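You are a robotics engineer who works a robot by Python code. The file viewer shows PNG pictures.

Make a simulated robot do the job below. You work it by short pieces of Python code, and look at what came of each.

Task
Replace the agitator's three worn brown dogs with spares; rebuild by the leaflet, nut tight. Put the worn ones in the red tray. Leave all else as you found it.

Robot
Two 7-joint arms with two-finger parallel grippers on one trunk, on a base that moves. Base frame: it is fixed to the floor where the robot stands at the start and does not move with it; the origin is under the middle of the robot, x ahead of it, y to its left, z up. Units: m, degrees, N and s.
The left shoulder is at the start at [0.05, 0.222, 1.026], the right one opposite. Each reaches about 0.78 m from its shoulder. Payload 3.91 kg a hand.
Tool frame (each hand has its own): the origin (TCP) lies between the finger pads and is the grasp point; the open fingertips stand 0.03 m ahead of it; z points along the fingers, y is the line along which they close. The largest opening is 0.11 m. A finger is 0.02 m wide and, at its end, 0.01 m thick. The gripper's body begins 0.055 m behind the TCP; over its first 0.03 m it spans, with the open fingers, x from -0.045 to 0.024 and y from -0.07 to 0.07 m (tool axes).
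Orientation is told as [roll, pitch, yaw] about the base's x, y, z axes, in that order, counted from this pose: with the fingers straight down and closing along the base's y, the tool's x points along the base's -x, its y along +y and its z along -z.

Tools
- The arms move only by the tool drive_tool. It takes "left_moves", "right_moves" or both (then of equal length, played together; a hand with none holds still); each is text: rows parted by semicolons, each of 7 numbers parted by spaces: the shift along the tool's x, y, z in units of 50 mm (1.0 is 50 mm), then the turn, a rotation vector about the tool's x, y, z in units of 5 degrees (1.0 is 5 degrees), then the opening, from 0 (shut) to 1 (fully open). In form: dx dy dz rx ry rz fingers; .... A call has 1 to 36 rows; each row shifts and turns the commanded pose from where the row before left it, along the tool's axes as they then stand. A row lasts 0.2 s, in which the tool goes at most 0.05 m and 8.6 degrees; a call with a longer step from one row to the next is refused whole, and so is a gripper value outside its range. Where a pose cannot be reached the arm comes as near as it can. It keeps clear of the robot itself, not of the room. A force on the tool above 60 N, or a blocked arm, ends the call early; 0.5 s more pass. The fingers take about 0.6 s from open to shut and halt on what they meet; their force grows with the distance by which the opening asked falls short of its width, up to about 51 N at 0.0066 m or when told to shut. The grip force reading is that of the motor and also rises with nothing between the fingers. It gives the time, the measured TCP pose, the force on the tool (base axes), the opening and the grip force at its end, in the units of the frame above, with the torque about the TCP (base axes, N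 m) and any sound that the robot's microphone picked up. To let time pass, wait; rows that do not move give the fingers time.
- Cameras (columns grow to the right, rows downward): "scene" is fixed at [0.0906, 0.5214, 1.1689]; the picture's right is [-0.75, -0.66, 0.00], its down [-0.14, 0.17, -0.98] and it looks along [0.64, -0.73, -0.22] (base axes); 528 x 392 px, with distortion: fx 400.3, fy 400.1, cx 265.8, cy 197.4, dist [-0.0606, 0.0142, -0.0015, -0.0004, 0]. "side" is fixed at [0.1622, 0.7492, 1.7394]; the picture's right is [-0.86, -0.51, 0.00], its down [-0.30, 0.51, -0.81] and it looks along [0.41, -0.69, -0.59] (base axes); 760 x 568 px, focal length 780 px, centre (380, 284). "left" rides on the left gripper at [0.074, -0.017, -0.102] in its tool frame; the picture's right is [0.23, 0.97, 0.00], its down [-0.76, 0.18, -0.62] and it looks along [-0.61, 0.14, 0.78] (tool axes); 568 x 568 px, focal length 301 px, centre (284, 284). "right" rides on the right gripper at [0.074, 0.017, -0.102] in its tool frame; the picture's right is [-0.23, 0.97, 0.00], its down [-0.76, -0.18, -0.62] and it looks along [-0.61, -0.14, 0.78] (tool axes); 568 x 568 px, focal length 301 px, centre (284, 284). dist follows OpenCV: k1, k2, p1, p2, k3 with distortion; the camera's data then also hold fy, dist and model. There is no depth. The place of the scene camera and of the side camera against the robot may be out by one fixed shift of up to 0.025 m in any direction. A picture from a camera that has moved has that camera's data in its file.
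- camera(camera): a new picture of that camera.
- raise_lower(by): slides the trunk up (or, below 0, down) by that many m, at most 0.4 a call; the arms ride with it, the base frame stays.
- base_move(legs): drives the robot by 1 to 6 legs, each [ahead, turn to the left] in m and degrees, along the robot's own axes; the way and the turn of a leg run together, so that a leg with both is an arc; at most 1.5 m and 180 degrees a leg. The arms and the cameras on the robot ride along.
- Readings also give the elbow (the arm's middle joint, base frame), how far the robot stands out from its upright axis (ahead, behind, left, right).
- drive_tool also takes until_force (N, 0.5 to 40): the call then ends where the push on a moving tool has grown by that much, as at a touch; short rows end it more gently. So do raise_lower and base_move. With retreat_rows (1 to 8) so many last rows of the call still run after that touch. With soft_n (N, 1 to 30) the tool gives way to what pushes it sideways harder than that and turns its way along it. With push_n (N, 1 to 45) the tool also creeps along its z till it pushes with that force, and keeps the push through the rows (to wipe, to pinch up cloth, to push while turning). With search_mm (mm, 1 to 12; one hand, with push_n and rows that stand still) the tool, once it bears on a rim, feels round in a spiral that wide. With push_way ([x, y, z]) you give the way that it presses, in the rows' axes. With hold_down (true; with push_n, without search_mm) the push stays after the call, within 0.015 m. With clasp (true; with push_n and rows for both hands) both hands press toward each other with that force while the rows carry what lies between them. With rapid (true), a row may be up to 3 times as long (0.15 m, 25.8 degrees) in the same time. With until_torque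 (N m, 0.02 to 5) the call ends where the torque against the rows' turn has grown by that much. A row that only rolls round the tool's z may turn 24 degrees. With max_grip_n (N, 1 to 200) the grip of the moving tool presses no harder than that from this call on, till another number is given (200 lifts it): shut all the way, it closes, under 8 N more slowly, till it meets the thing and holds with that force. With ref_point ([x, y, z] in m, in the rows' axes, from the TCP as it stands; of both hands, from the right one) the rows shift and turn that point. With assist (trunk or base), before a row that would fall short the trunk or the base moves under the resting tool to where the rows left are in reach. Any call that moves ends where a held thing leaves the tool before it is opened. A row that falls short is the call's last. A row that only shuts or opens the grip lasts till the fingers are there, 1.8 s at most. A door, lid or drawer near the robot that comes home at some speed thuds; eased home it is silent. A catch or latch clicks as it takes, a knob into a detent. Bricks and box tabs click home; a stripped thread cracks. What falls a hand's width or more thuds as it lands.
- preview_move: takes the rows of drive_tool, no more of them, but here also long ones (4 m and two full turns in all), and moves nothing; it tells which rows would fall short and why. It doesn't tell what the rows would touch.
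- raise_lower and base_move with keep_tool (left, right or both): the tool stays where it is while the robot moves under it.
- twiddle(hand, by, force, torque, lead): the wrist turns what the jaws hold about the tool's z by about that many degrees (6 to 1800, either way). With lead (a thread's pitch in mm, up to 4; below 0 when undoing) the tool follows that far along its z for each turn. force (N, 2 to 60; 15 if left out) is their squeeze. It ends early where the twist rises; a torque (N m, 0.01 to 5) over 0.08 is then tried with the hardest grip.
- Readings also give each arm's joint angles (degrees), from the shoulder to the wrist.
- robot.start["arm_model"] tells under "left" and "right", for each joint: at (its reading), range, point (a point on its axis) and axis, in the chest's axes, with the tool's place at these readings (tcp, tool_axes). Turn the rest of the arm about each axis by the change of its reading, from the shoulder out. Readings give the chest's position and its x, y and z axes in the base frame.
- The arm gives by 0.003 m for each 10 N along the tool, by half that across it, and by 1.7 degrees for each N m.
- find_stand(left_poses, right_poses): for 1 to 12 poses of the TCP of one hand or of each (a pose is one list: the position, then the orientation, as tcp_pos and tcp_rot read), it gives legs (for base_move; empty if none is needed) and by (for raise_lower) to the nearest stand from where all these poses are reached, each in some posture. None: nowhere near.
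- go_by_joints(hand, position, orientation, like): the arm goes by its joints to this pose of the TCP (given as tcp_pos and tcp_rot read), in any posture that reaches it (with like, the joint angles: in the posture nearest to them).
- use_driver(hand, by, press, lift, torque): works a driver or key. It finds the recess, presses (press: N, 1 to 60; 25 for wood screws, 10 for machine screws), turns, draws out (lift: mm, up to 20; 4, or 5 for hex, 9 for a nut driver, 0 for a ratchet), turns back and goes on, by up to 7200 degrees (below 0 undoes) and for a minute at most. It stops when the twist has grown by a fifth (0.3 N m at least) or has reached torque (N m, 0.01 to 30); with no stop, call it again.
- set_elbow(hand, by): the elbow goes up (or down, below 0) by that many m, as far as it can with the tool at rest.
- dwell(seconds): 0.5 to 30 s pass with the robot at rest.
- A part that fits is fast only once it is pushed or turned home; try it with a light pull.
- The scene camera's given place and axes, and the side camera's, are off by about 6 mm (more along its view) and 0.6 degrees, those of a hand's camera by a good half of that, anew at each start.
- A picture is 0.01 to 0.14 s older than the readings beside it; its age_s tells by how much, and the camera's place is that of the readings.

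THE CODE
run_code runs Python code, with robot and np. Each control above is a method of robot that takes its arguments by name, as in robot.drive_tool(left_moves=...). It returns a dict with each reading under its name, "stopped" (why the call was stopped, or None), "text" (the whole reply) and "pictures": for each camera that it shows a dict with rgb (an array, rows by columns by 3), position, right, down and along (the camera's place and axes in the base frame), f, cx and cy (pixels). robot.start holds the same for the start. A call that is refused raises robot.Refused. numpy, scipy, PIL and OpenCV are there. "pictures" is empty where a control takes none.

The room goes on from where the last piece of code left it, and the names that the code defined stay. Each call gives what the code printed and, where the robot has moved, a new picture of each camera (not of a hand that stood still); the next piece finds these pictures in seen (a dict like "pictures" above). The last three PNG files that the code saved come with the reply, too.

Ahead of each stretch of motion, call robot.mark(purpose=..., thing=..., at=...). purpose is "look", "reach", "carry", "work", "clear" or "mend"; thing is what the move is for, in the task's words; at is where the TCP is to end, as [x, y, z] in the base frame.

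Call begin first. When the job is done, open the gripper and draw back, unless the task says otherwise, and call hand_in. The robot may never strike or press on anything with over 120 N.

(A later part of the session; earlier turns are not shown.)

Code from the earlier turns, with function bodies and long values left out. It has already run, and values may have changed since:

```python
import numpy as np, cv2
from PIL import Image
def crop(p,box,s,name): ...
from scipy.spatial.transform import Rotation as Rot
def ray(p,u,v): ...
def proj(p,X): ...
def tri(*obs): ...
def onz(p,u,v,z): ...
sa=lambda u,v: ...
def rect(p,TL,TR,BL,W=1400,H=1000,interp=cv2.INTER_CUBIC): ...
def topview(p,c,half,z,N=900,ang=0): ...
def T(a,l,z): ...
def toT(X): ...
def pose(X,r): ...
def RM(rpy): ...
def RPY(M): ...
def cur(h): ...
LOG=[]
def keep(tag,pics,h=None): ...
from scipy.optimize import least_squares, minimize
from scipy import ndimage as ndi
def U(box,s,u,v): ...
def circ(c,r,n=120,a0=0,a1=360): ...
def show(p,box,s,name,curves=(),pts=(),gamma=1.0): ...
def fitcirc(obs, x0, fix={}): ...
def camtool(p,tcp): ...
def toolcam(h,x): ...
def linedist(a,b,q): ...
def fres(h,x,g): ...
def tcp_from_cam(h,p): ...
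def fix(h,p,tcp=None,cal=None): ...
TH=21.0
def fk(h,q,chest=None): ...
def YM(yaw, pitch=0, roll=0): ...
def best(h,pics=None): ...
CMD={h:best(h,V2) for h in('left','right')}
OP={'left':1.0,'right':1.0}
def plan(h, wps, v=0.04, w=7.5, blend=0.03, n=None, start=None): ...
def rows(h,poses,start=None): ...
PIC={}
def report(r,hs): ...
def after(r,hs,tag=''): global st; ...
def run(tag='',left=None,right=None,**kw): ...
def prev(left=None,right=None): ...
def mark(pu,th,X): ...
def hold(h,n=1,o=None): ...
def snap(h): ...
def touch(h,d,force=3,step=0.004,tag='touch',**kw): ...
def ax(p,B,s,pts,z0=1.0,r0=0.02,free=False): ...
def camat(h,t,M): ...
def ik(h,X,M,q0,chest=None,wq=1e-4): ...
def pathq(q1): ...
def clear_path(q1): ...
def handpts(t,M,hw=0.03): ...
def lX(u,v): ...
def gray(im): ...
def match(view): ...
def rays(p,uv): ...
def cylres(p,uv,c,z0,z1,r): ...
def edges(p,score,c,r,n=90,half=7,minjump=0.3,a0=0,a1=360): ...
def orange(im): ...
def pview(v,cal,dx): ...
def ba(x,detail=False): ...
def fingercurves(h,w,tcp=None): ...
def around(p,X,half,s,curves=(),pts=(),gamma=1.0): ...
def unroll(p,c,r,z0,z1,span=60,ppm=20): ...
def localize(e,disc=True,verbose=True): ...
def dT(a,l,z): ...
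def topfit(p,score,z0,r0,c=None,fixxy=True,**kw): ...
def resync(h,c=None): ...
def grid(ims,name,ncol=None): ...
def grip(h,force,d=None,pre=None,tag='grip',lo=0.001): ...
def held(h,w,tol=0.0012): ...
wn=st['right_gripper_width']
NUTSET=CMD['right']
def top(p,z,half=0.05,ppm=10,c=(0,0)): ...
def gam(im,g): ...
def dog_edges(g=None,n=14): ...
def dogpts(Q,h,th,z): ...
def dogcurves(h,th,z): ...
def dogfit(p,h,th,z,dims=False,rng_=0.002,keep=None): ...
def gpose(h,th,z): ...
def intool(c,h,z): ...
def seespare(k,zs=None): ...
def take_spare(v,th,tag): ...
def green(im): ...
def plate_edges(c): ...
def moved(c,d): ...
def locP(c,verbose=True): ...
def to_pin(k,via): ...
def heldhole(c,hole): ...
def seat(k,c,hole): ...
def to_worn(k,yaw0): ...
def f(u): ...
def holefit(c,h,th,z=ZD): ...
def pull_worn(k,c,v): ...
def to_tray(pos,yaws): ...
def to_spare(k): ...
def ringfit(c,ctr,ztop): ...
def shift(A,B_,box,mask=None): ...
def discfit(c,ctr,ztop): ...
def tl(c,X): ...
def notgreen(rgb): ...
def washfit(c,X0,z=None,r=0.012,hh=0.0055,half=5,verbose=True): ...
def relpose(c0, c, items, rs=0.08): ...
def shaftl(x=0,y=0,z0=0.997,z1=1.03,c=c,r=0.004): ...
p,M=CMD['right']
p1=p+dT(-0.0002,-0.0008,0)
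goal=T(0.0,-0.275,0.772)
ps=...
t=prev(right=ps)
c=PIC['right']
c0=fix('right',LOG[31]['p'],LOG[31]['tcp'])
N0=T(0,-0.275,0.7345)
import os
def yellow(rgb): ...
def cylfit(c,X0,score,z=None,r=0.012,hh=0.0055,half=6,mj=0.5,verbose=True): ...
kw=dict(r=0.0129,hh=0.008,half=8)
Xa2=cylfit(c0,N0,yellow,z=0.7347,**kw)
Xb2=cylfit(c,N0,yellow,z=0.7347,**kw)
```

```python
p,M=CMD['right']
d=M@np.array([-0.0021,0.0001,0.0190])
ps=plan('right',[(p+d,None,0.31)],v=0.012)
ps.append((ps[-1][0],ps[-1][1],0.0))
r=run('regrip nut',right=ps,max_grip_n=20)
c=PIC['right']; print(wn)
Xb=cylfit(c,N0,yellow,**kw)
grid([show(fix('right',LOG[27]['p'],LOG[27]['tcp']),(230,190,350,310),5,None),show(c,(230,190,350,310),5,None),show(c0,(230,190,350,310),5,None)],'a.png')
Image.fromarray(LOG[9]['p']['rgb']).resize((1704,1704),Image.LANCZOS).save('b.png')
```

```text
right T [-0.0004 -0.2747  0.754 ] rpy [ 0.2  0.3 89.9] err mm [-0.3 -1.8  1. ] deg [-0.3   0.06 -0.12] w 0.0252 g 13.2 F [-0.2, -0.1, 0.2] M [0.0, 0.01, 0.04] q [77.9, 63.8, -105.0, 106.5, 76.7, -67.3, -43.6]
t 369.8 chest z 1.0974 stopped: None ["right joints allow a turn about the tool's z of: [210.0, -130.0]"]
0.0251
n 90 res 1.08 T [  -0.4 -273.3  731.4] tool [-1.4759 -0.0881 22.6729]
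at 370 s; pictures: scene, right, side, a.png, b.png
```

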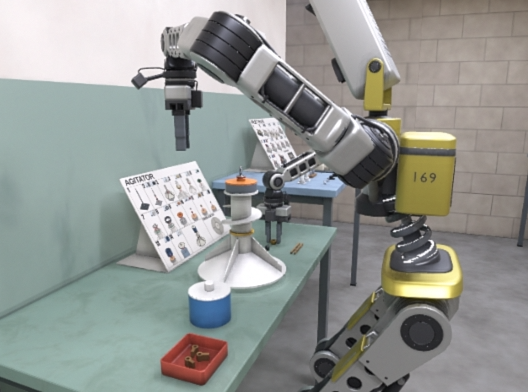

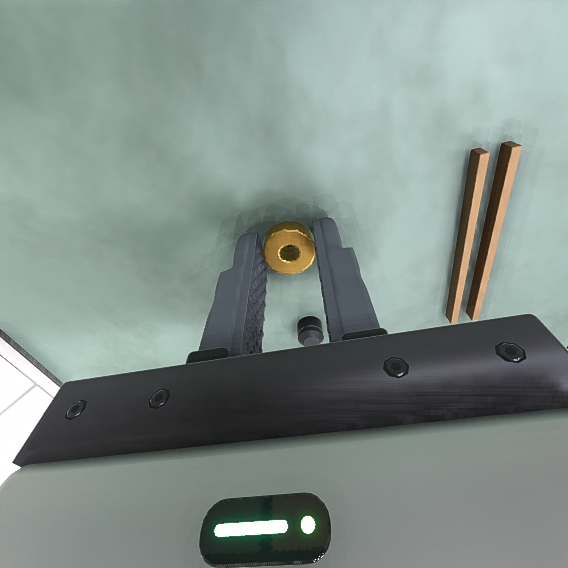

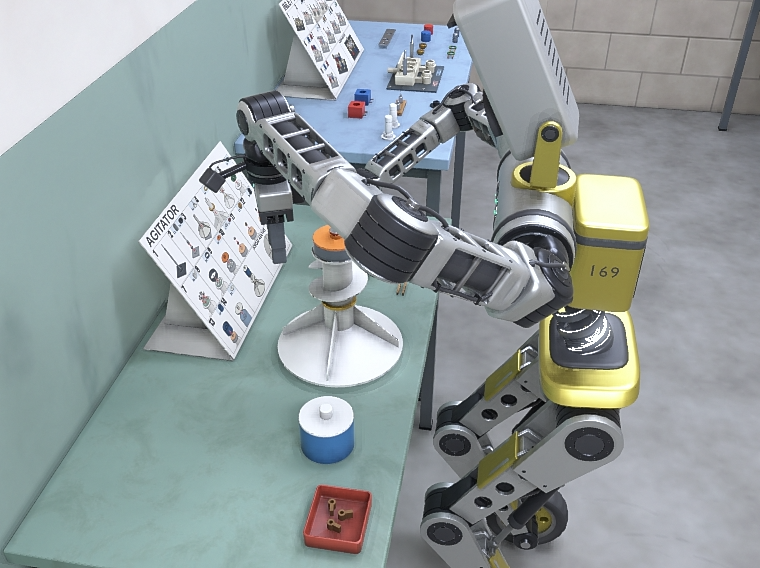

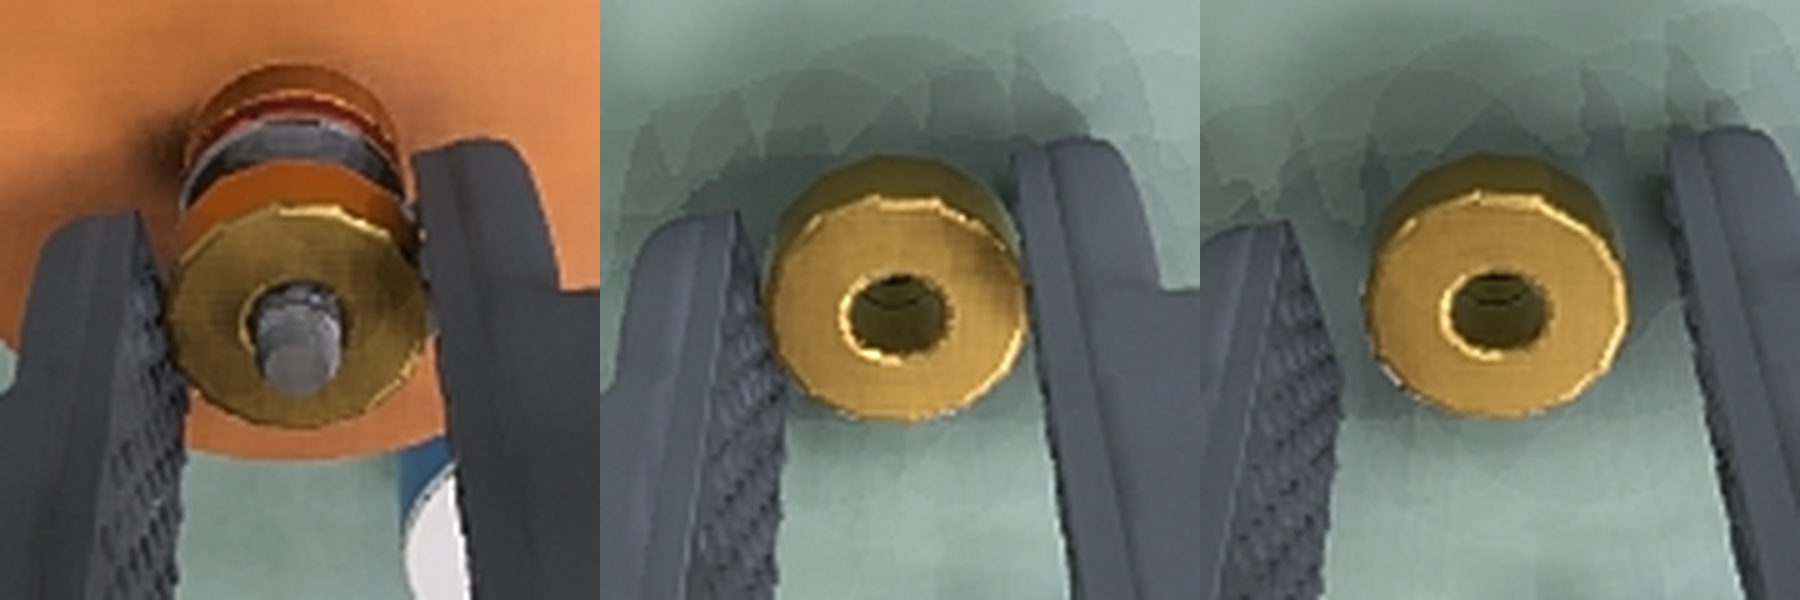

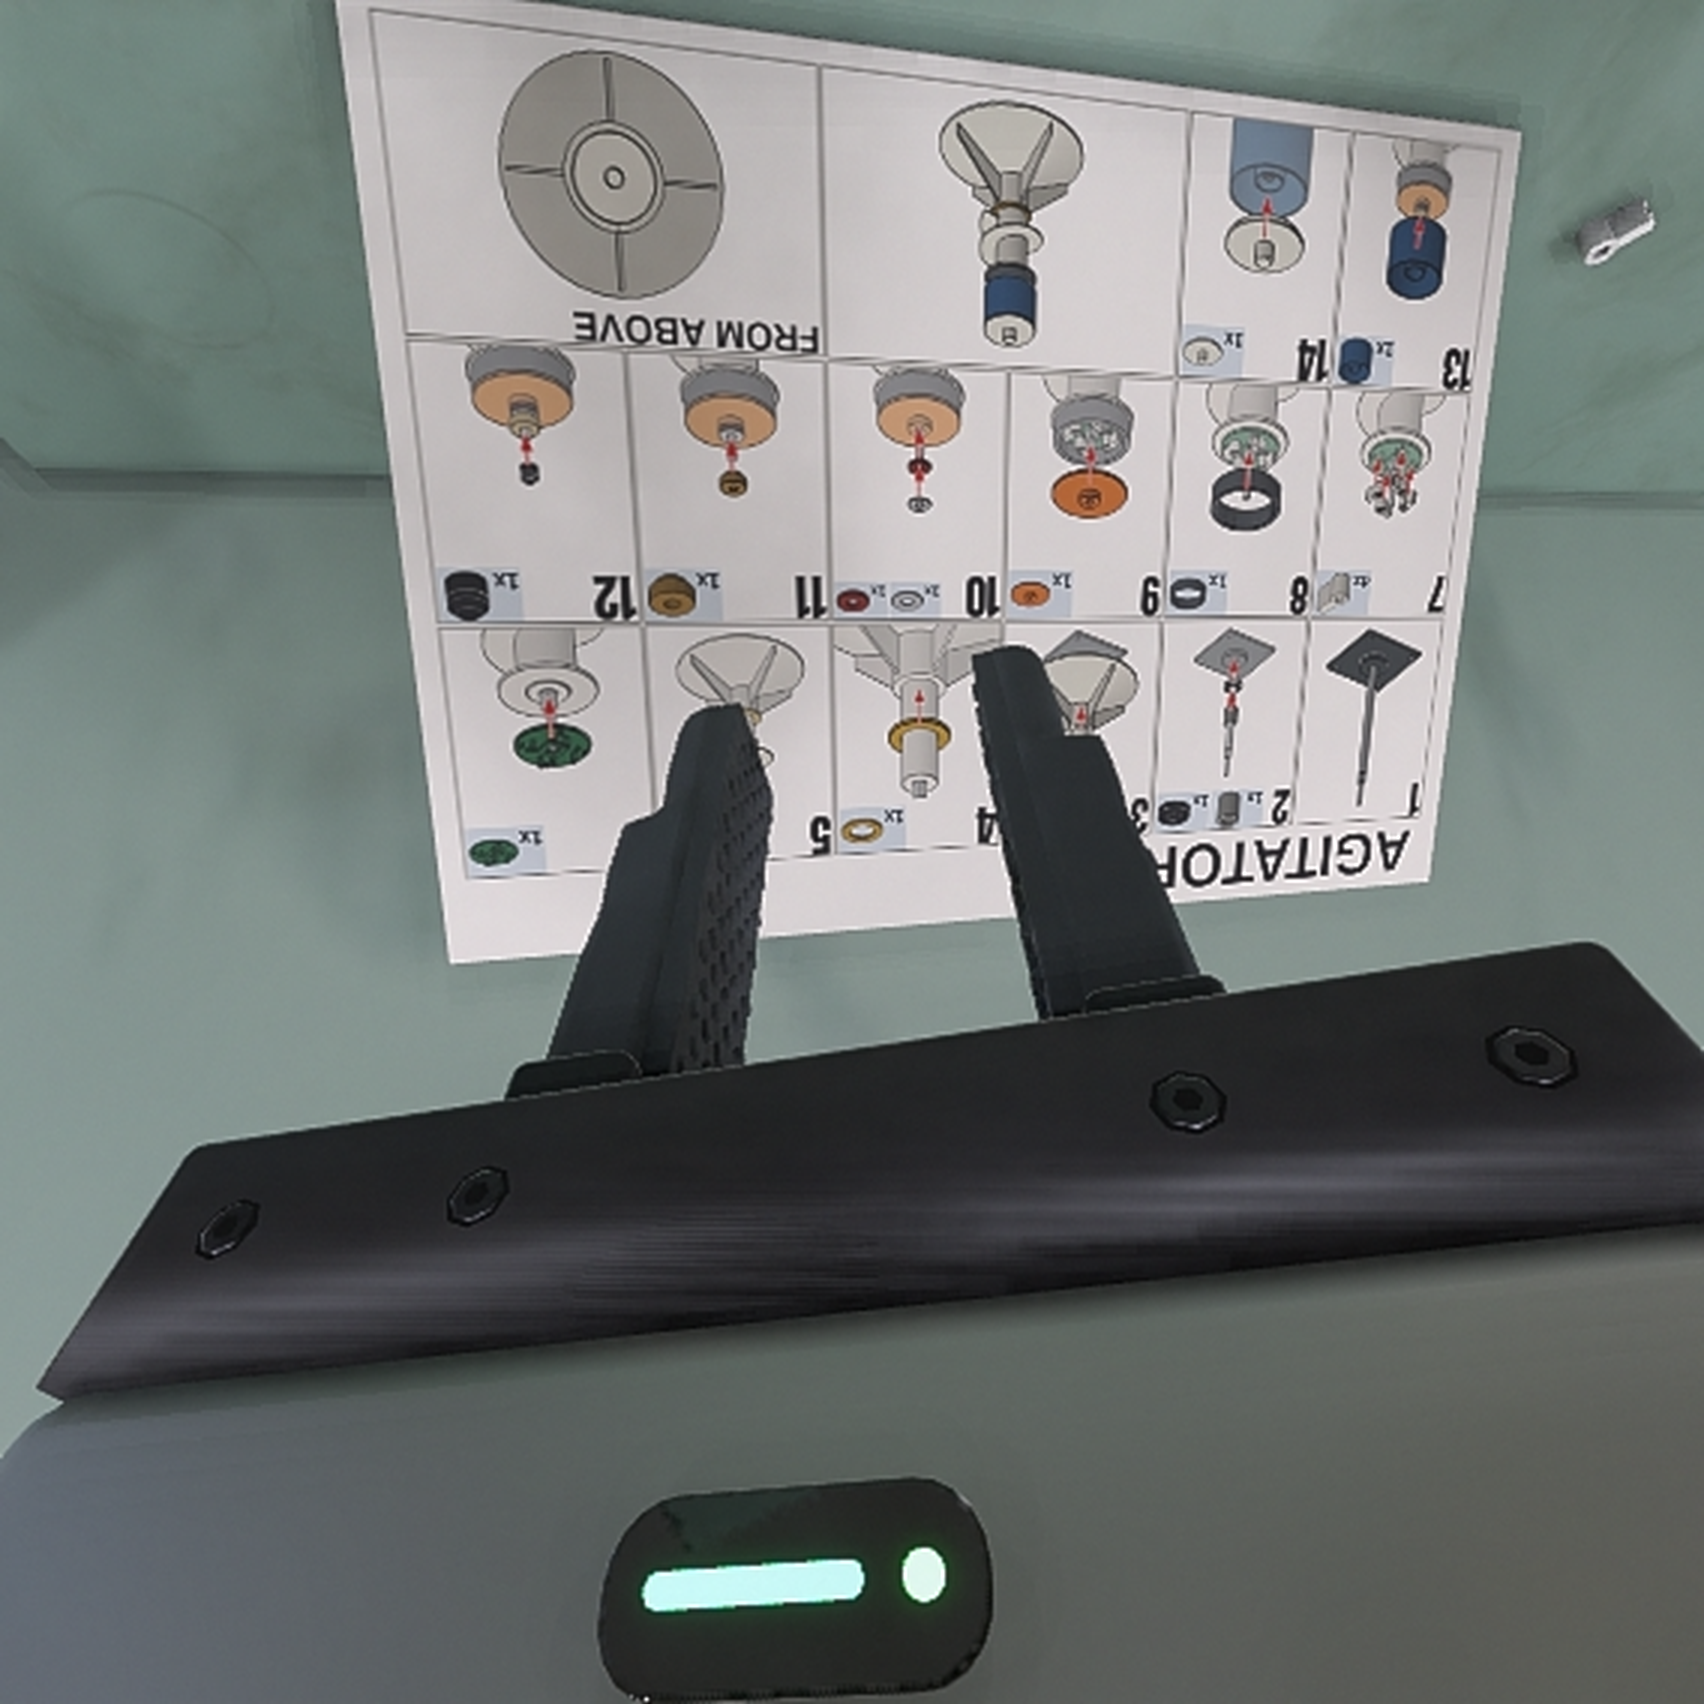

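```python
NUTH=PIC['right']
p,M=CMD['right']
goal=T(0,0,1.0695)
ps=plan('right',[(p+np.array([0,0,0.06]),None,0),(T(0,-0.26,0.93),YM(90),0),(T(0,-0.115,1.088),None,0),(T(0,0,1.088),None,0),(goal,None,0)],v=0.04,blend=0.035)
print(len(ps)); t=prev(right=ps); assert 'every row' in t
mark('carry','nut',T(0,0,1.042))
r=run('nut over shaft',right=ps); held('right',wn)
c=localize(LOG[-1],disc=True); localize(LOG[-1],disc=False)
print(shift(NUTH,c,(272,235,308,270)))
cu=localize(LOG[28],disc=True)
ims=[]
for k in (cu,c):
    t,M=k['tcp']; W=t+M@np.array([0,0,0.0195])
    ims.append(show(k,(250,180,330,290),8,None,shaftl(c=k,z0=1.0025)+[circ(T(0,0,1.030),0.003),circ(W,0.0046),circ(W,0.0128),circ(T(0,0,1.0025),0.012),circ(T(0,0,1.0025),0.0046)]))
grid(ims,'a.png')
```

```text
15
every row is in reach
right T [-0.      0.0004  1.0694] rpy [ 0.2  0.2 89.9] err mm [-0.   0.4 -0.1] deg [-0.26  0.08 -0.14] w 0.0249 g 19.8 F [0.6, 0.3, 0.0] M [-0.05, 0.0, -0.01] q [112.0, 19.6, -86.1, 95.4, 112.0, -99.1, -11.5]
t 373.2 chest z 1.0991 stopped: None ["right joints allow a turn about the tool's z of: [220.0, -160.0]"]
nut over shaft 26 64 read [  -0.     0.4 1069.4] seen [   0.5   -0.1 1069. ] tip [   0.4   -0.1 1040. ] cmd [   0.     0.  1069.5]
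nut over shaft 26 0 read [  -0.     0.4 1069.4] seen [   0.2    0.4 1069.4] tip [   0.2    0.3 1040.4] cmd [   0.     0.  1069.5]
(array([0.34, 0.58], dtype=float32), 0.9)
nut up 26 64 read [  -0.2    0.1 1073.2] seen [  -0.4   -0.2 1072.7] tip [  -0.3   -0.1 1043.7] cmd [   0.    0. 1073.]
at 373 s; pictures: scene, right, side, a.png
```

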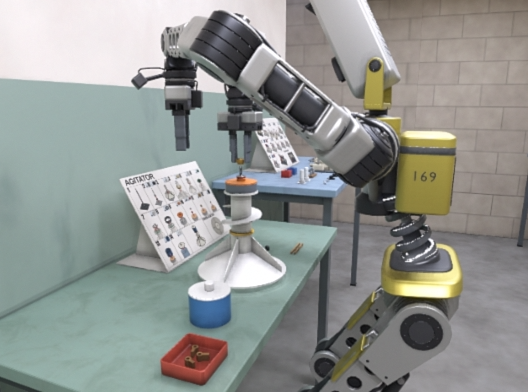

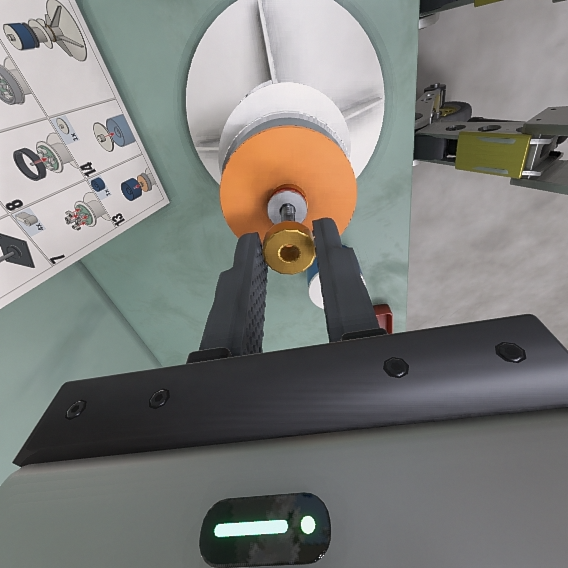

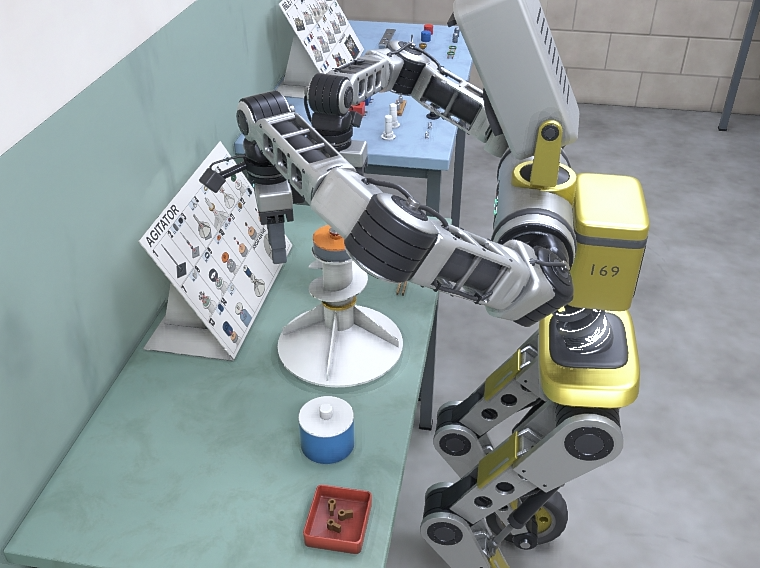

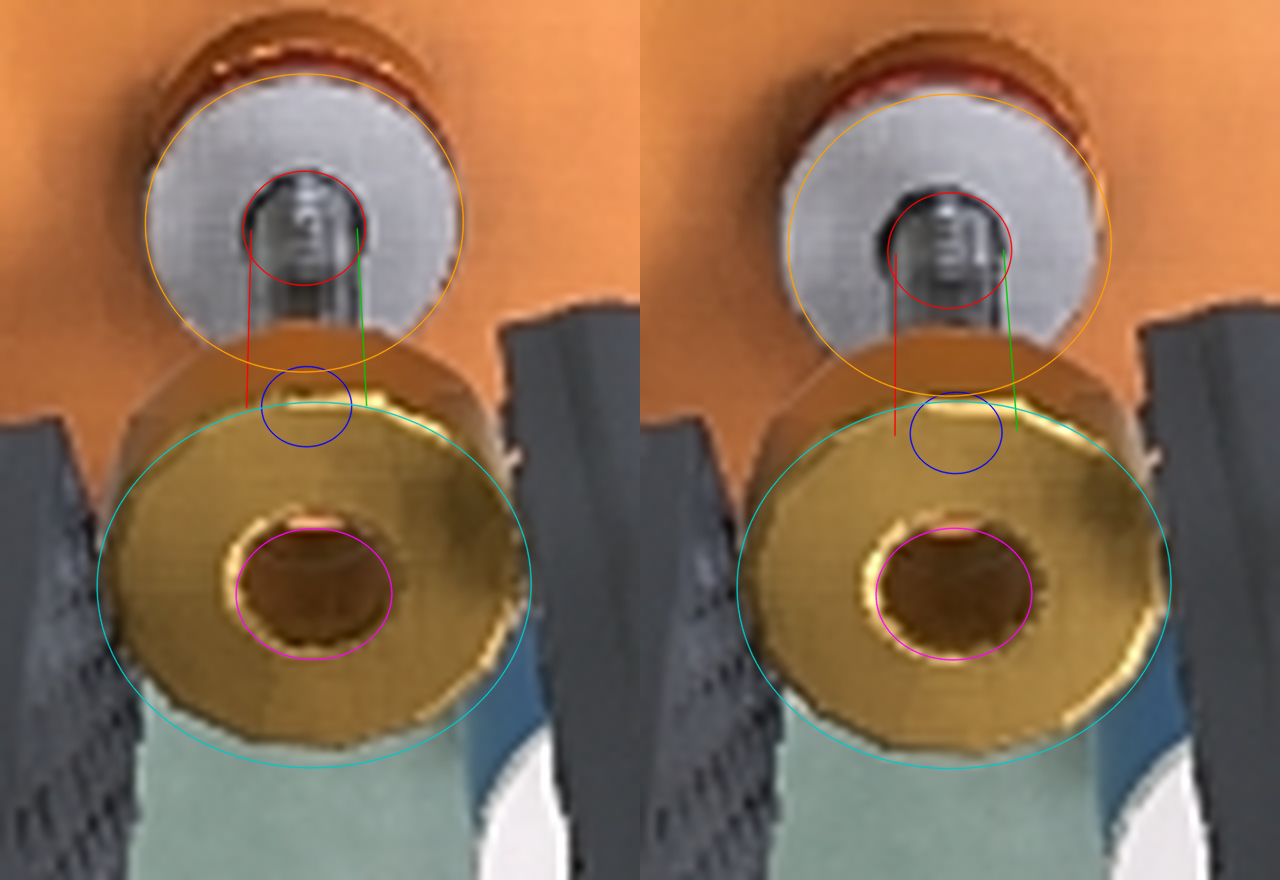

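```python
p,M=CMD['right']
p1=p+dT(0.0001,0.0,0)
zs=np.r_[np.arange(1.0675,1.058,-0.0025),np.arange(1.057,1.0385,-0.003),1.0385]
ps=[(np.array([p1[0],p1[1],z]),M,0.0) for z in zs]
r=run('nut on thread',right=ps,until_force=3)
c=localize(LOG[-1],disc=True)
grid([show(fix('right',LOG[27]['p'],LOG[27]['tcp']),(230,190,350,310),6,None),show(c,(230,190,350,310),6,None)],'a.png')
```

```text
right T [-0.0004 -0.0005  1.0431] rpy [ 0.2  0.3 89.9] err mm [-0.5 -0.5  4.6] deg [-0.31  0.11 -0.07] w 0.0249 g 19.4 F [-0.4, -0.9, 1.0] M [-0.06, 0.03, 0.03] q [109.2, 20.3, -87.4, 98.0, 109.4, -96.7, -10.5]
t 376.0 chest z 1.0991 stopped: stopped in row 11 (right hand): the force on the tool changed by as much as was asked; the commanded pose now lies on the row's line, as far along as the tool got ["right joints allow a turn about the tool's z of: [220.0, -160.0]", "stopped in row 11 (right hand): the force on the tool changed by as much as was asked; the commanded pose now lies on the row's line, as far along as the tool got"]
nut on thread 21 73 read [  -0.4   -0.5 1043.1] seen [   0.5   -0.3 1042.3] tip [   0.4   -0.4 1013.3] cmd [   0.1   -0.  1038.5]
at 376 s; pictures: scene, right, side, a.png
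```

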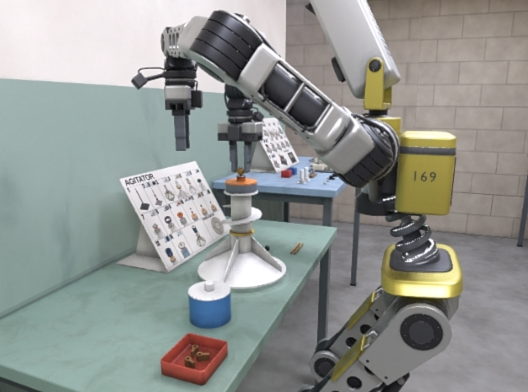

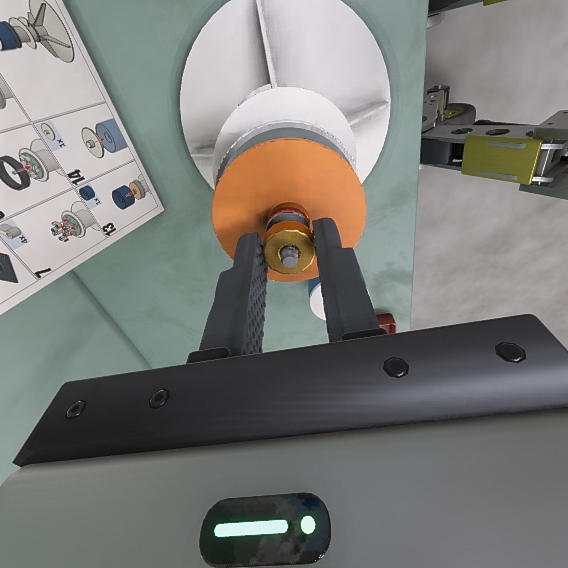

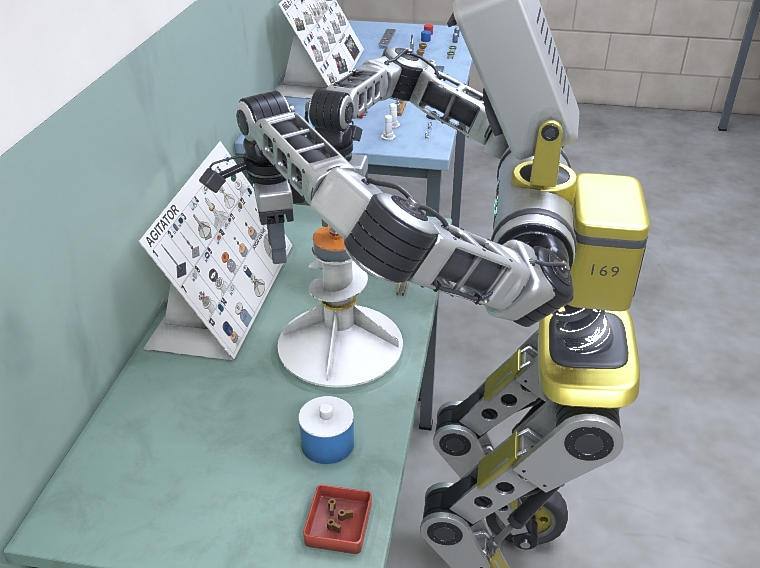

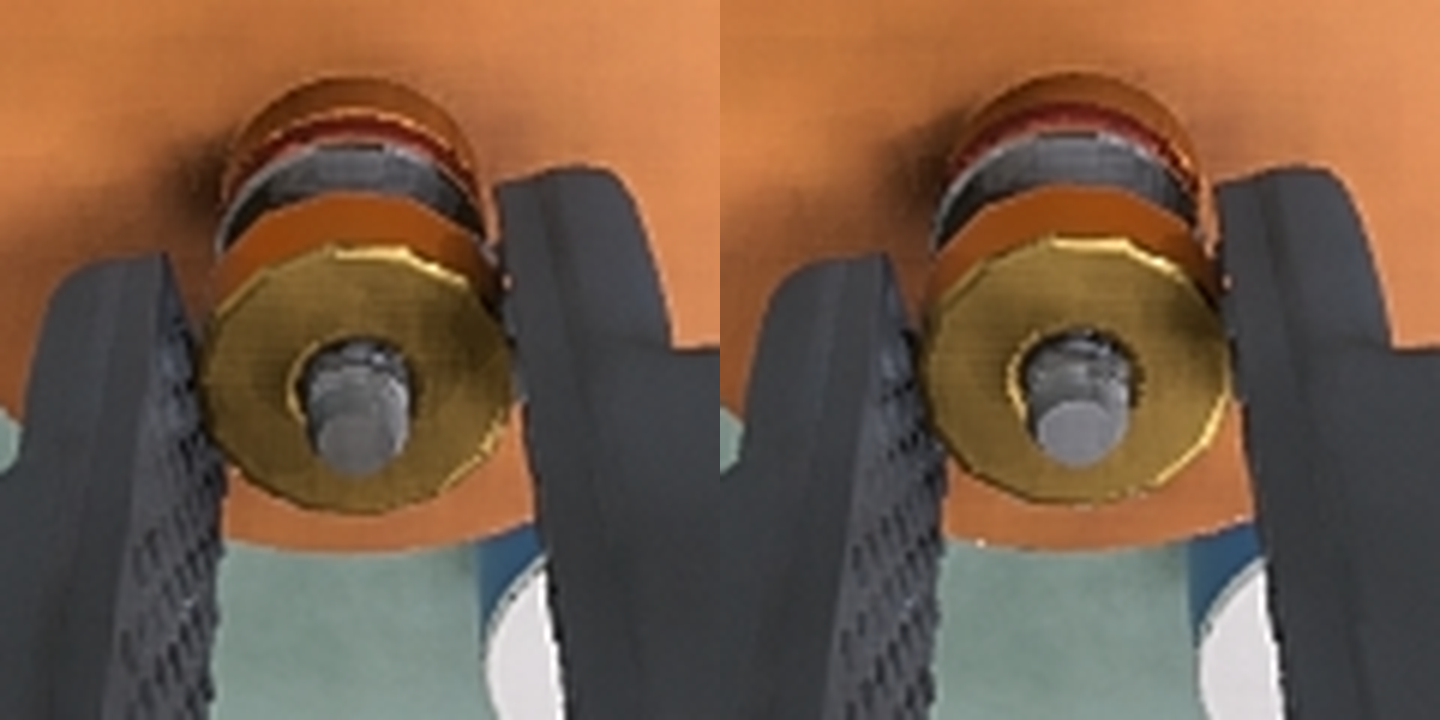

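```python
CMD['right']=(np.array([p1[0],p1[1],1.0430]),M)
mark('work','nut',T(0,0,1.037))
r=run('seat nut',right=[(CMD['right'][0]-np.array([0,0,0.0008]),M,0.0)],max_grip_n=200)
r=robot.twiddle(hand='right',by=1800,force=20,torque=0.8,lead=1.25)
print(r['text'])
TW=[r]
after(r,['right'],'tighten1'); resync('right'); OP['right']=r['right_gripper_width']/0.11
c=PIC['right']
Image.fromarray(show(c,(200,160,380,340),5,None)).save('a.png')
```

```text
right T [-0.0004 -0.0005  1.0431] rpy [ 0.2  0.3 89.9] err mm [-0.5 -0.5  0.9] deg [-0.31  0.12 -0.07] w 0.0247 g 48.6 F [0.5, 0.2, -0.4] M [0.01, 0.0, 0.02] q [109.2, 20.3, -87.4, 98.0, 109.4, -96.7, -10.5]
t 376.4 chest z 1.0991 stopped: None ["right joints allow a turn about the tool's z of: [220.0, -160.0]"]
time: 436.9
left_tcp_pos: [0.8078, -0.0204, 1.1238]
left_tcp_rot: [0.1, -0.3, -136.5]
left_contact_force: [-0.1, -0.5, 0.2]
left_mean force: [0.38, 0.33, -0.07]
left_moment: [-0.01, 0.03, 0.01]
left_gripper_width: 0.0418
left_grasp_force: 0.1
left_joint angles: [135.0, 38.0, -112.6, 90.8, -55.4, 96.9, 70.2]
left_elbow: [0.5448, 0.0931, 1.2679]
right_tcp_pos: [0.8497, -0.2402, 1.0396]
right_tcp_rot: [-0.9, -0.4, -89.0]
right_contact_force: [-0.2, 0.7, 0.5]
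right_mean force: [0.14, 0.04, 0.33]
right_moment: [-0.01, 0.01, 0.0]
right_gripper_width: 0.0395
right_grasp_force: 0.1
right_joint angles: [138.5, 12.0, -124.1, 97.9, 138.2, -70.6, 172.1]
right_elbow: [0.8104, -0.5114, 1.3136]
trunk travel left (down, up): [-0.341, 0.141]
robot x, y, heading: [0.4736, -0.3519, 21.1]
stands out: [0.52, 0.293, 0.463, 0.331]
chest position: [0.4755, -0.3529, 1.0992]
chest axes: [[0.9322, 0.362, 0.0], [-0.362, 0.9322, 0.0], [0.0, 0.0, 1.0]]
fingers rolled: 1100.0
strokes: 7
right T [ 0.0003 -0.0006  1.0383] rpy [  -0.8   -0.4 -110. ] err mm [ 0.2 -0.6 -3.9] deg [  1.04   0.73 159.97] w 0.0395 g 0.1 F [-0.2, 0.7, 0.5] M [-0.01, 0.01, 0.0] q [138.5, 12.0, -124.1, 97.9, 138.2, -70.6, 172.1]
t 436.9 chest z 1.0992 stopped: None ['fingers rolled: 1100.0', 'strokes: 7']
at 437 s; pictures: scene, right, side, a.png
```

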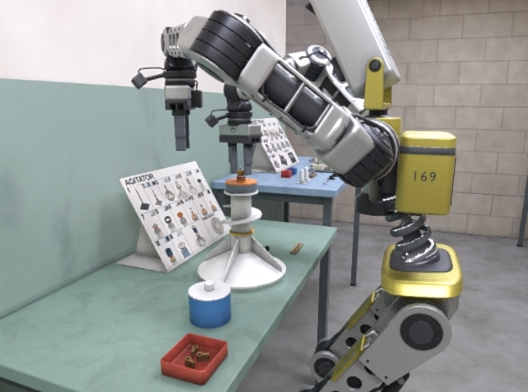

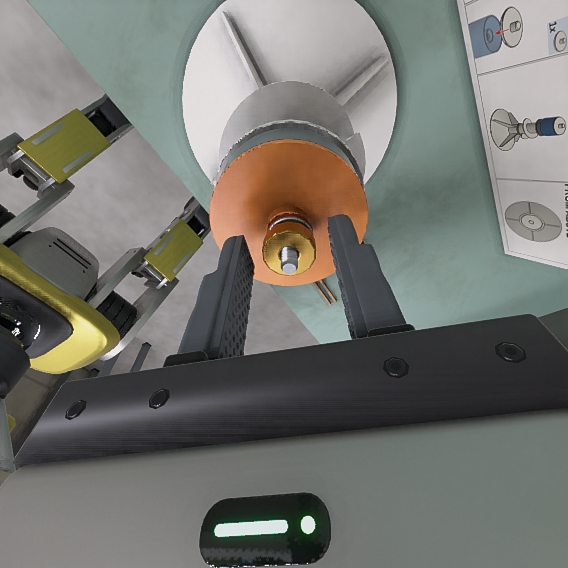

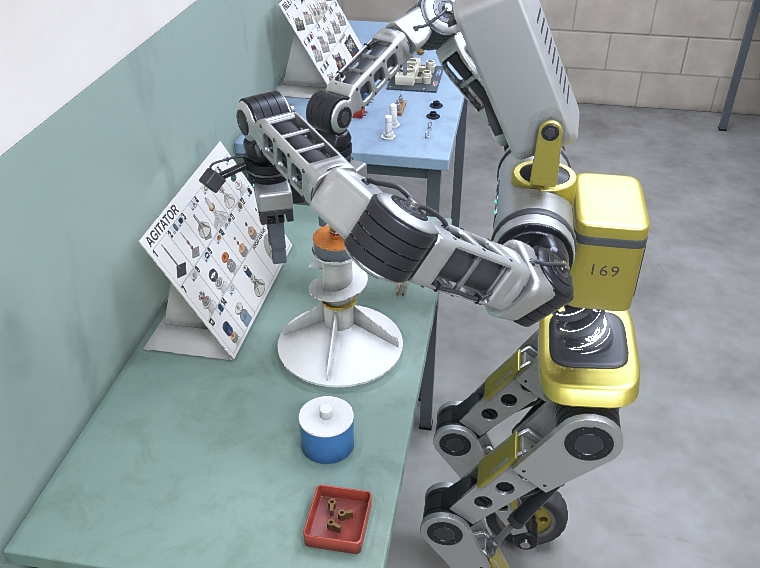

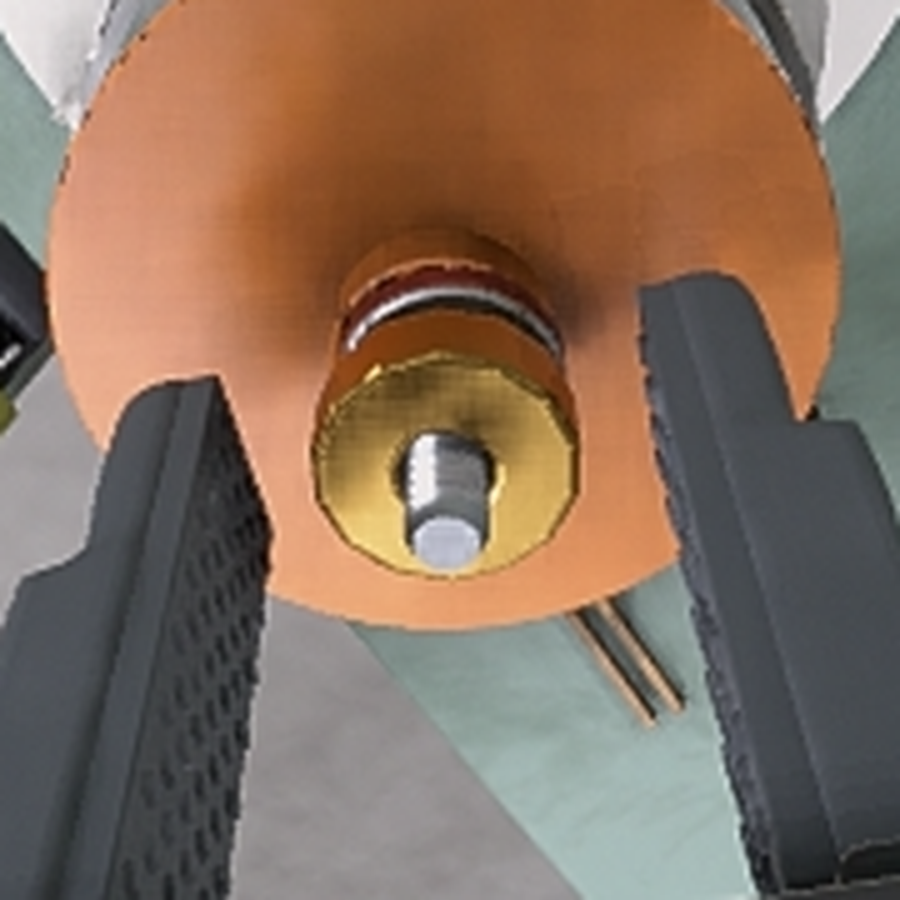

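```python
r=robot.twiddle(hand='right',by=900,force=20,torque=0.8,lead=1.25)
print([l for l in r['text'].split('\n') if not l.startswith('left')])
TW.append(r)
after(r,['right'],'tighten2'); resync('right'); OP['right']=r['right_gripper_width']/0.11
c=PIC['right']
Image.fromarray(show(c,(200,160,380,340),5,None)).save('a.png')
```

```text
['time: 498.8', 'right_tcp_pos: [0.8508, -0.2396, 1.0365]', 'right_tcp_rot: [0.0, 0.7, 13.4]', 'right_contact_force: [0.0, 0.4, 0.0]', 'right_mean force: [-0.15, 0.03, 0.13]', 'right_moment: [0.01, 0.0, -0.04]', 'right_gripper_width: 0.0374', 'right_grasp_force: 0.1', 'right_joint angles: [111.8, 20.5, -91.8, 98.3, 111.7, -92.9, 85.8]', 'right_elbow: [0.8786, -0.5247, 1.2038]', 'trunk travel left (down, up): [-0.341, 0.141]', 'robot x, y, heading: [0.4736, -0.3519, 21.1]', 'stands out: [0.52, 0.293, 0.463, 0.362]', 'chest position: [0.4756, -0.3529, 1.0992]', 'chest axes: [[0.9322, 0.362, 0.0], [-0.362, 0.9322, 0.0], [0.0, 0.0, 1.0]]', 'fingers rolled: 579.0', 'strokes: 7', 'stopped: it turns too hard, or the strokes slip, at about 0.73 N m']
right T [ 0.0004 -0.0003  1.0355] rpy [ 0.   0.7 -7.6] err mm [ 0.1  0.3 -2.9] deg [  1.51   0.4  102.4 ] w 0.0374 g 0.1 F [0.0, 0.4, 0.0] M [0.01, 0.0, -0.04] q [111.8, 20.5, -91.8, 98.3, 111.7, -92.9, 85.8]
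t 498.8 chest z 1.0992 stopped: it turns too hard, or the strokes slip, at about 0.73 N m ['fingers rolled: 579.0', 'strokes: 7', 'stopped: it turns too hard, or the strokes slip, at about 0.73 N m']
at 499 s; pictures: scene, right, side, a.png
```

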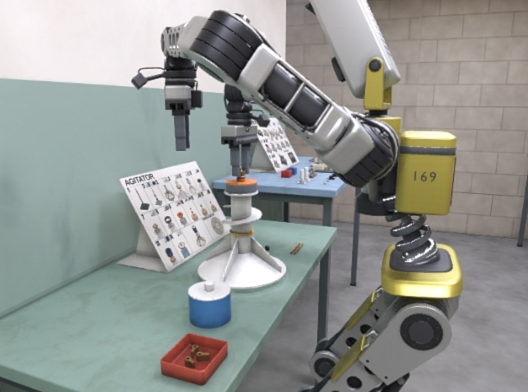

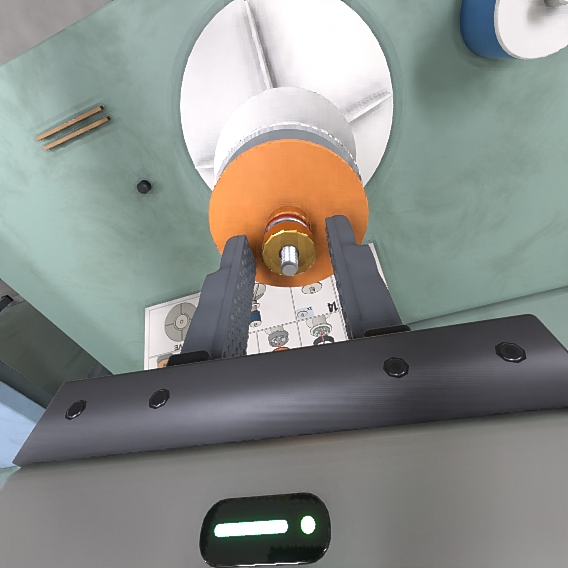

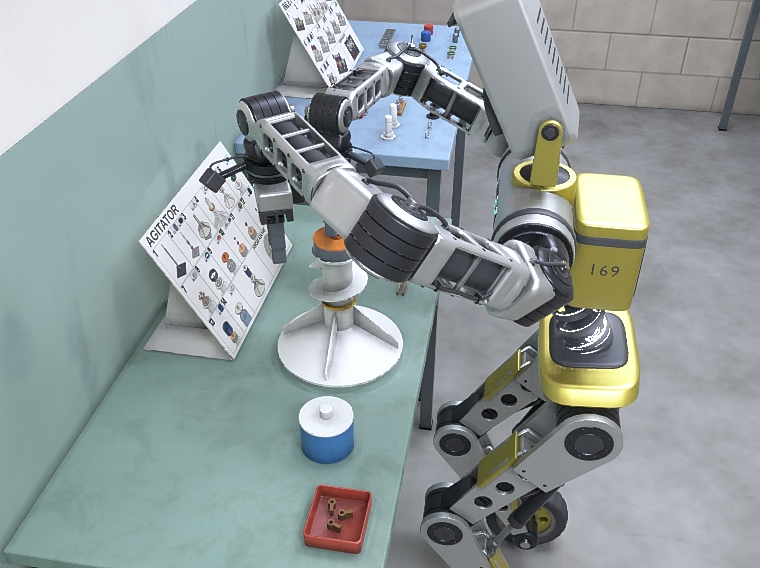

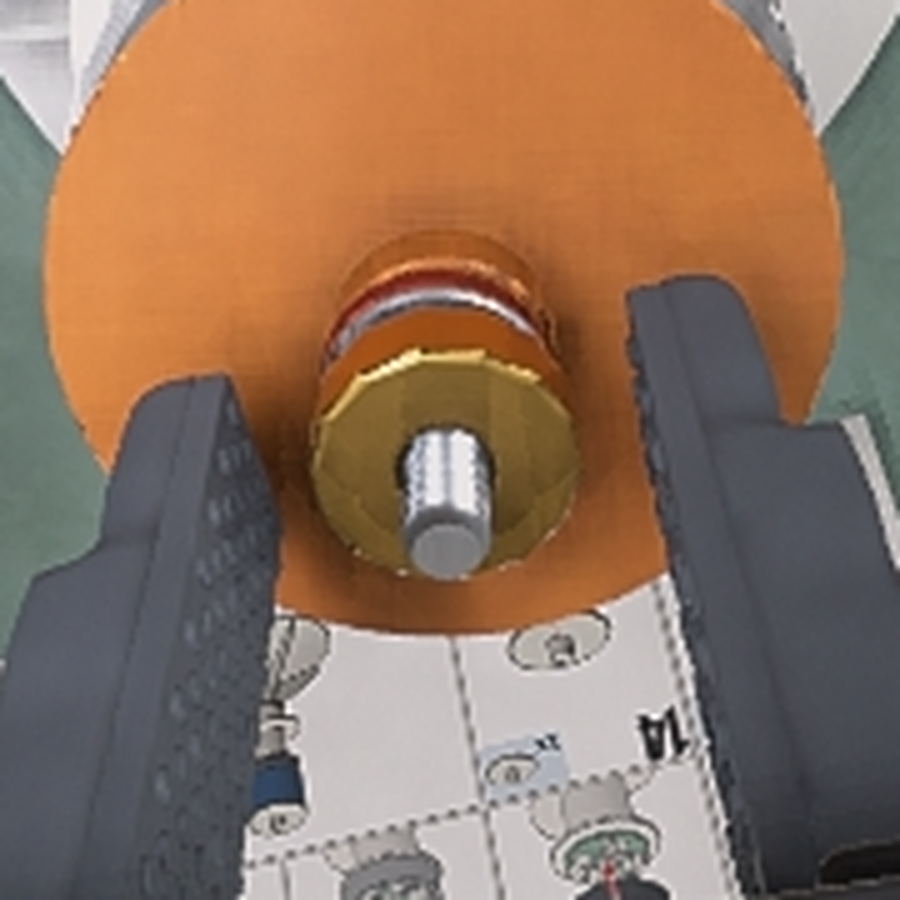

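```python
cs=[localize(LOG[17],disc=True),localize(LOG[18],disc=True),localize(LOG[-1],disc=True)]
ims=[]
for k in cs:
    ims.append(show(k,(255,205,325,285),8,None))
for k in cs:
    ims.append(show(k,(255,205,325,285),8,None,[circ(T(0,0,1.030),0.003),circ(T(0,0,1.0175),0.0126),circ(T(0,0,1.0175),0.0046),circ(T(0,0,1.0025),0.012)]))
grid(ims,'a.png',3)
```

```text
at nut 21 72 read [   0.2   -0.4 1037.4] seen [   1.    -0.5 1037. ] tip [   1.    -0.4 1008.1] cmd [  -0.1   -0.4 1036.5]
centre on nut 20 72 read [  -0.3   -0.9 1035.3] seen [  -0.1   -0.4 1035.4] tip [  -0.    -0.3 1006.5] cmd [  -1.    0. 1035.]
tighten2 7 68 read [   0.4   -0.3 1035.5] seen [   1.1   -0.2 1036.2] tip [   0.6   -0.1 1007.3] cmd [   0.3   -0.6 1038.3]
at 499 s; pictures: a.png
```

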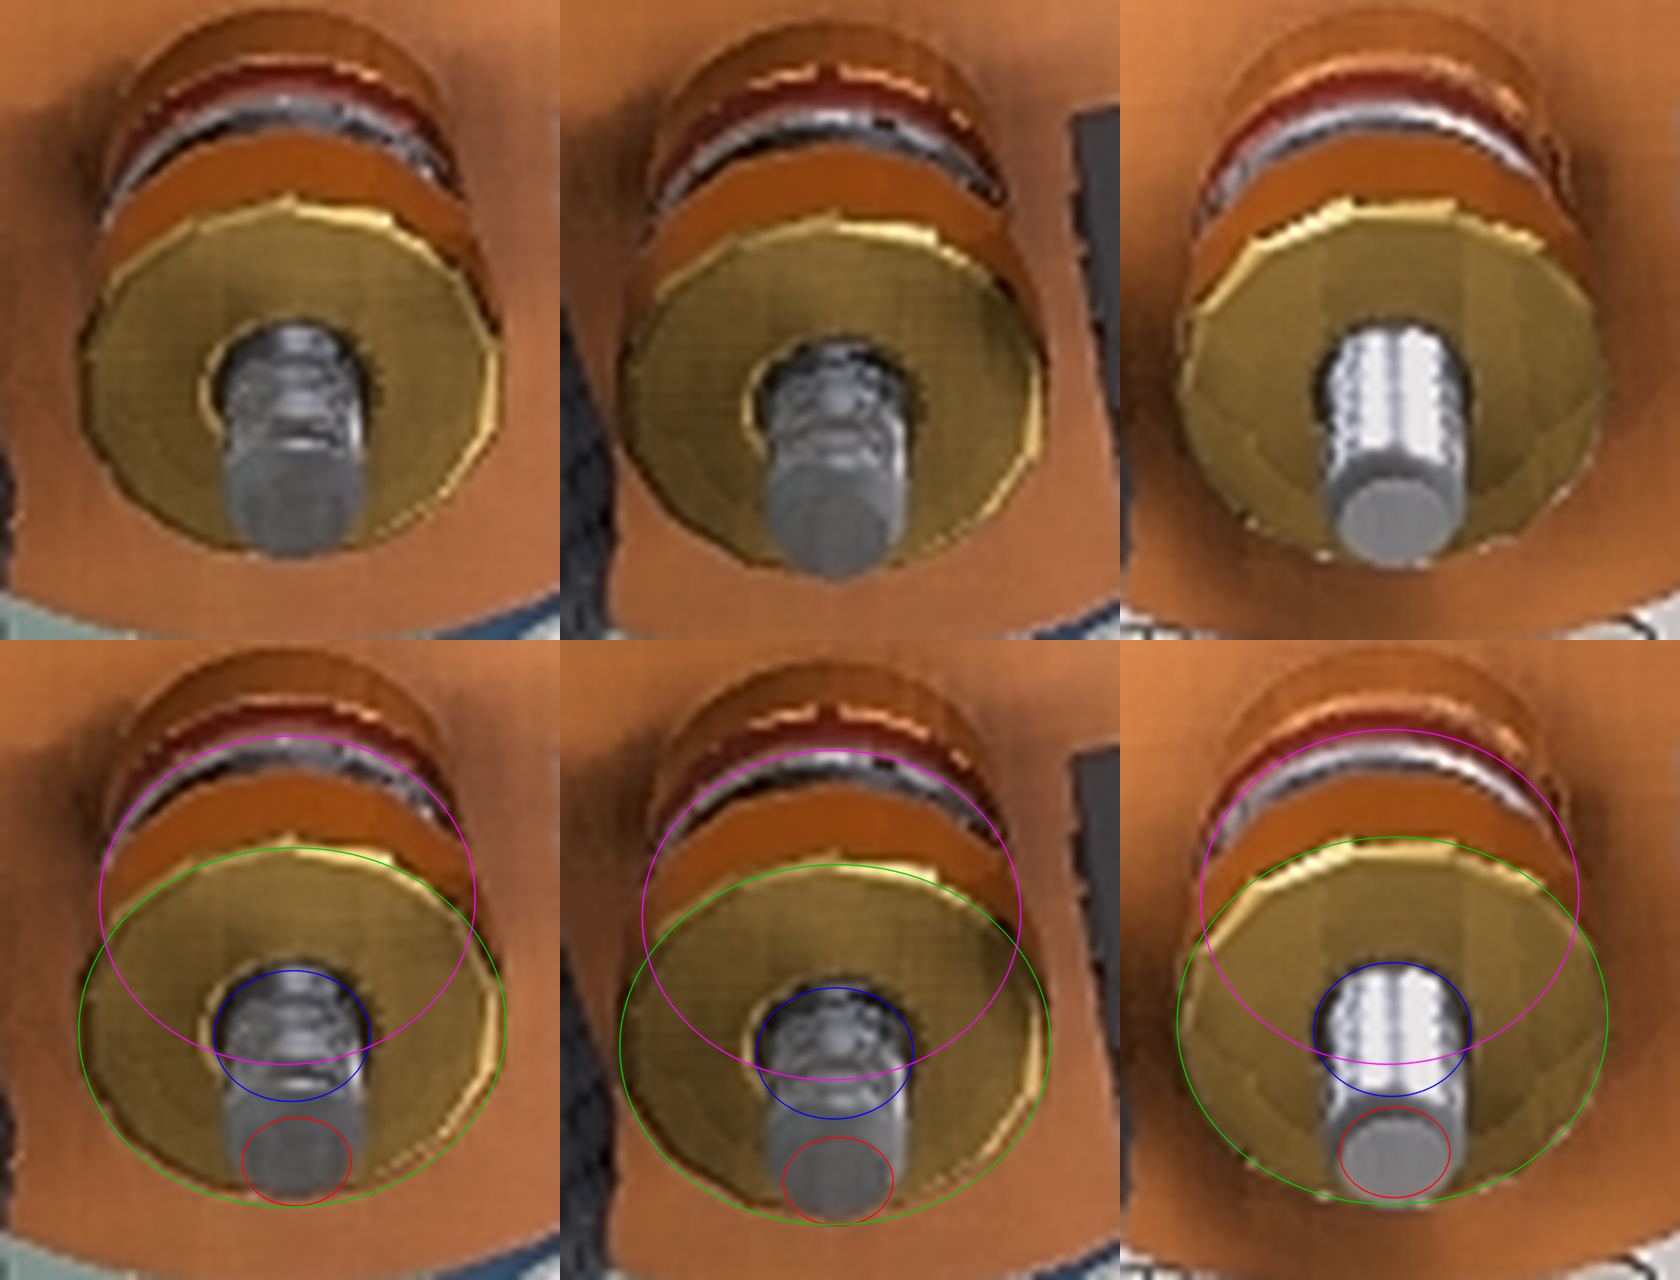

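```python
NUT2=cs[-1]
CMD['right']=cs[-1]['tcp']
for i in (11,12,13,14,15,16):
    e=LOG[i]; print(i,e['tag'],toT(e['tcp'][0]).round(4),toT(e['cmd'][0]).round(4),round(e['w'],4),RPY(Rot.from_euler('z',-TH,degrees=True).as_matrix()@e['tcp'][1]).round(1))
goal=T(0.0004,-0.2104,0.768)
ps=plan('right',[(T(0,0,1.080),YM(0),0.34),(T(0,-0.12,1.075),YM(30),0.32),(T(0,-0.205,0.95),YM(70),0.30),(T(0.0004,-0.2104,0.83),YM(90),0.28),(goal,None,0.27)],v=0.04,blend=0.03)
print(len(ps)); t=prev(right=ps)
assert 'every row' in t
mark('reach','black cap',T(0.0004,-0.2104,0.7505))
r=run('over cap',right=ps)
c=PIC['right']
c0=fix('right',LOG[16]['p'],LOG[16]['tcp'])
grid([show(c0,(220,170,360,310),4,None),show(c,(220,170,360,310),4,None),show(fix('right',LOG[12]['p'],LOG[12]['tcp']),(220,170,360,310),4,None)],'a.png')
```

```text
11 above cap [0.0003 0.0005 1.0789] [-0.0011  0.0005  1.078 ] 0.0358 [ 0.2 -0.1 89.9]
12 grip cap [ 0.0009 -0.0006  1.0497] [-0.0008 -0.      1.0495] 0.0147 [ 0.1 -0.2 89.9]
13 pull cap [-0.0014  0.      1.0733] [-0.0008 -0.      1.0735] 0.0146 [ 0.1 -0.2 89.9]
14 cap over table [ 0.0009 -0.2112  0.7572] [-0.    -0.21   0.758] 0.0146 [ 0.2 -0.1 89.9]
15 cap down [ 0.0017 -0.21    0.75  ] [-0.    -0.21   0.744] 0.0146 [ 0.2 -0.1 89.9]
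16 release cap [ 0.0017 -0.21    0.75  ] [-0.     -0.21    0.7493] 0.0331 [ 0.2 -0.1 89.9]
17
every row is in reach
right T [ 0.001  -0.2105  0.7663] rpy [-0.1  0.2 90.3] err mm [ 0.6 -0.1 -1.7] deg [-0.14 -0.11  0.25] w 0.0304 g 0.1 F [0.1, 0.0, -0.1] M [-0.01, -0.03, -0.04] q [76.6, 56.0, -101.4, 109.7, 74.5, -71.7, -33.1]
t 502.5 chest z 1.0991 stopped: None ["right joints allow a turn about the tool's z of: [210.0, -140.0]"]
at 502 s; pictures: scene, right, side, a.png
```

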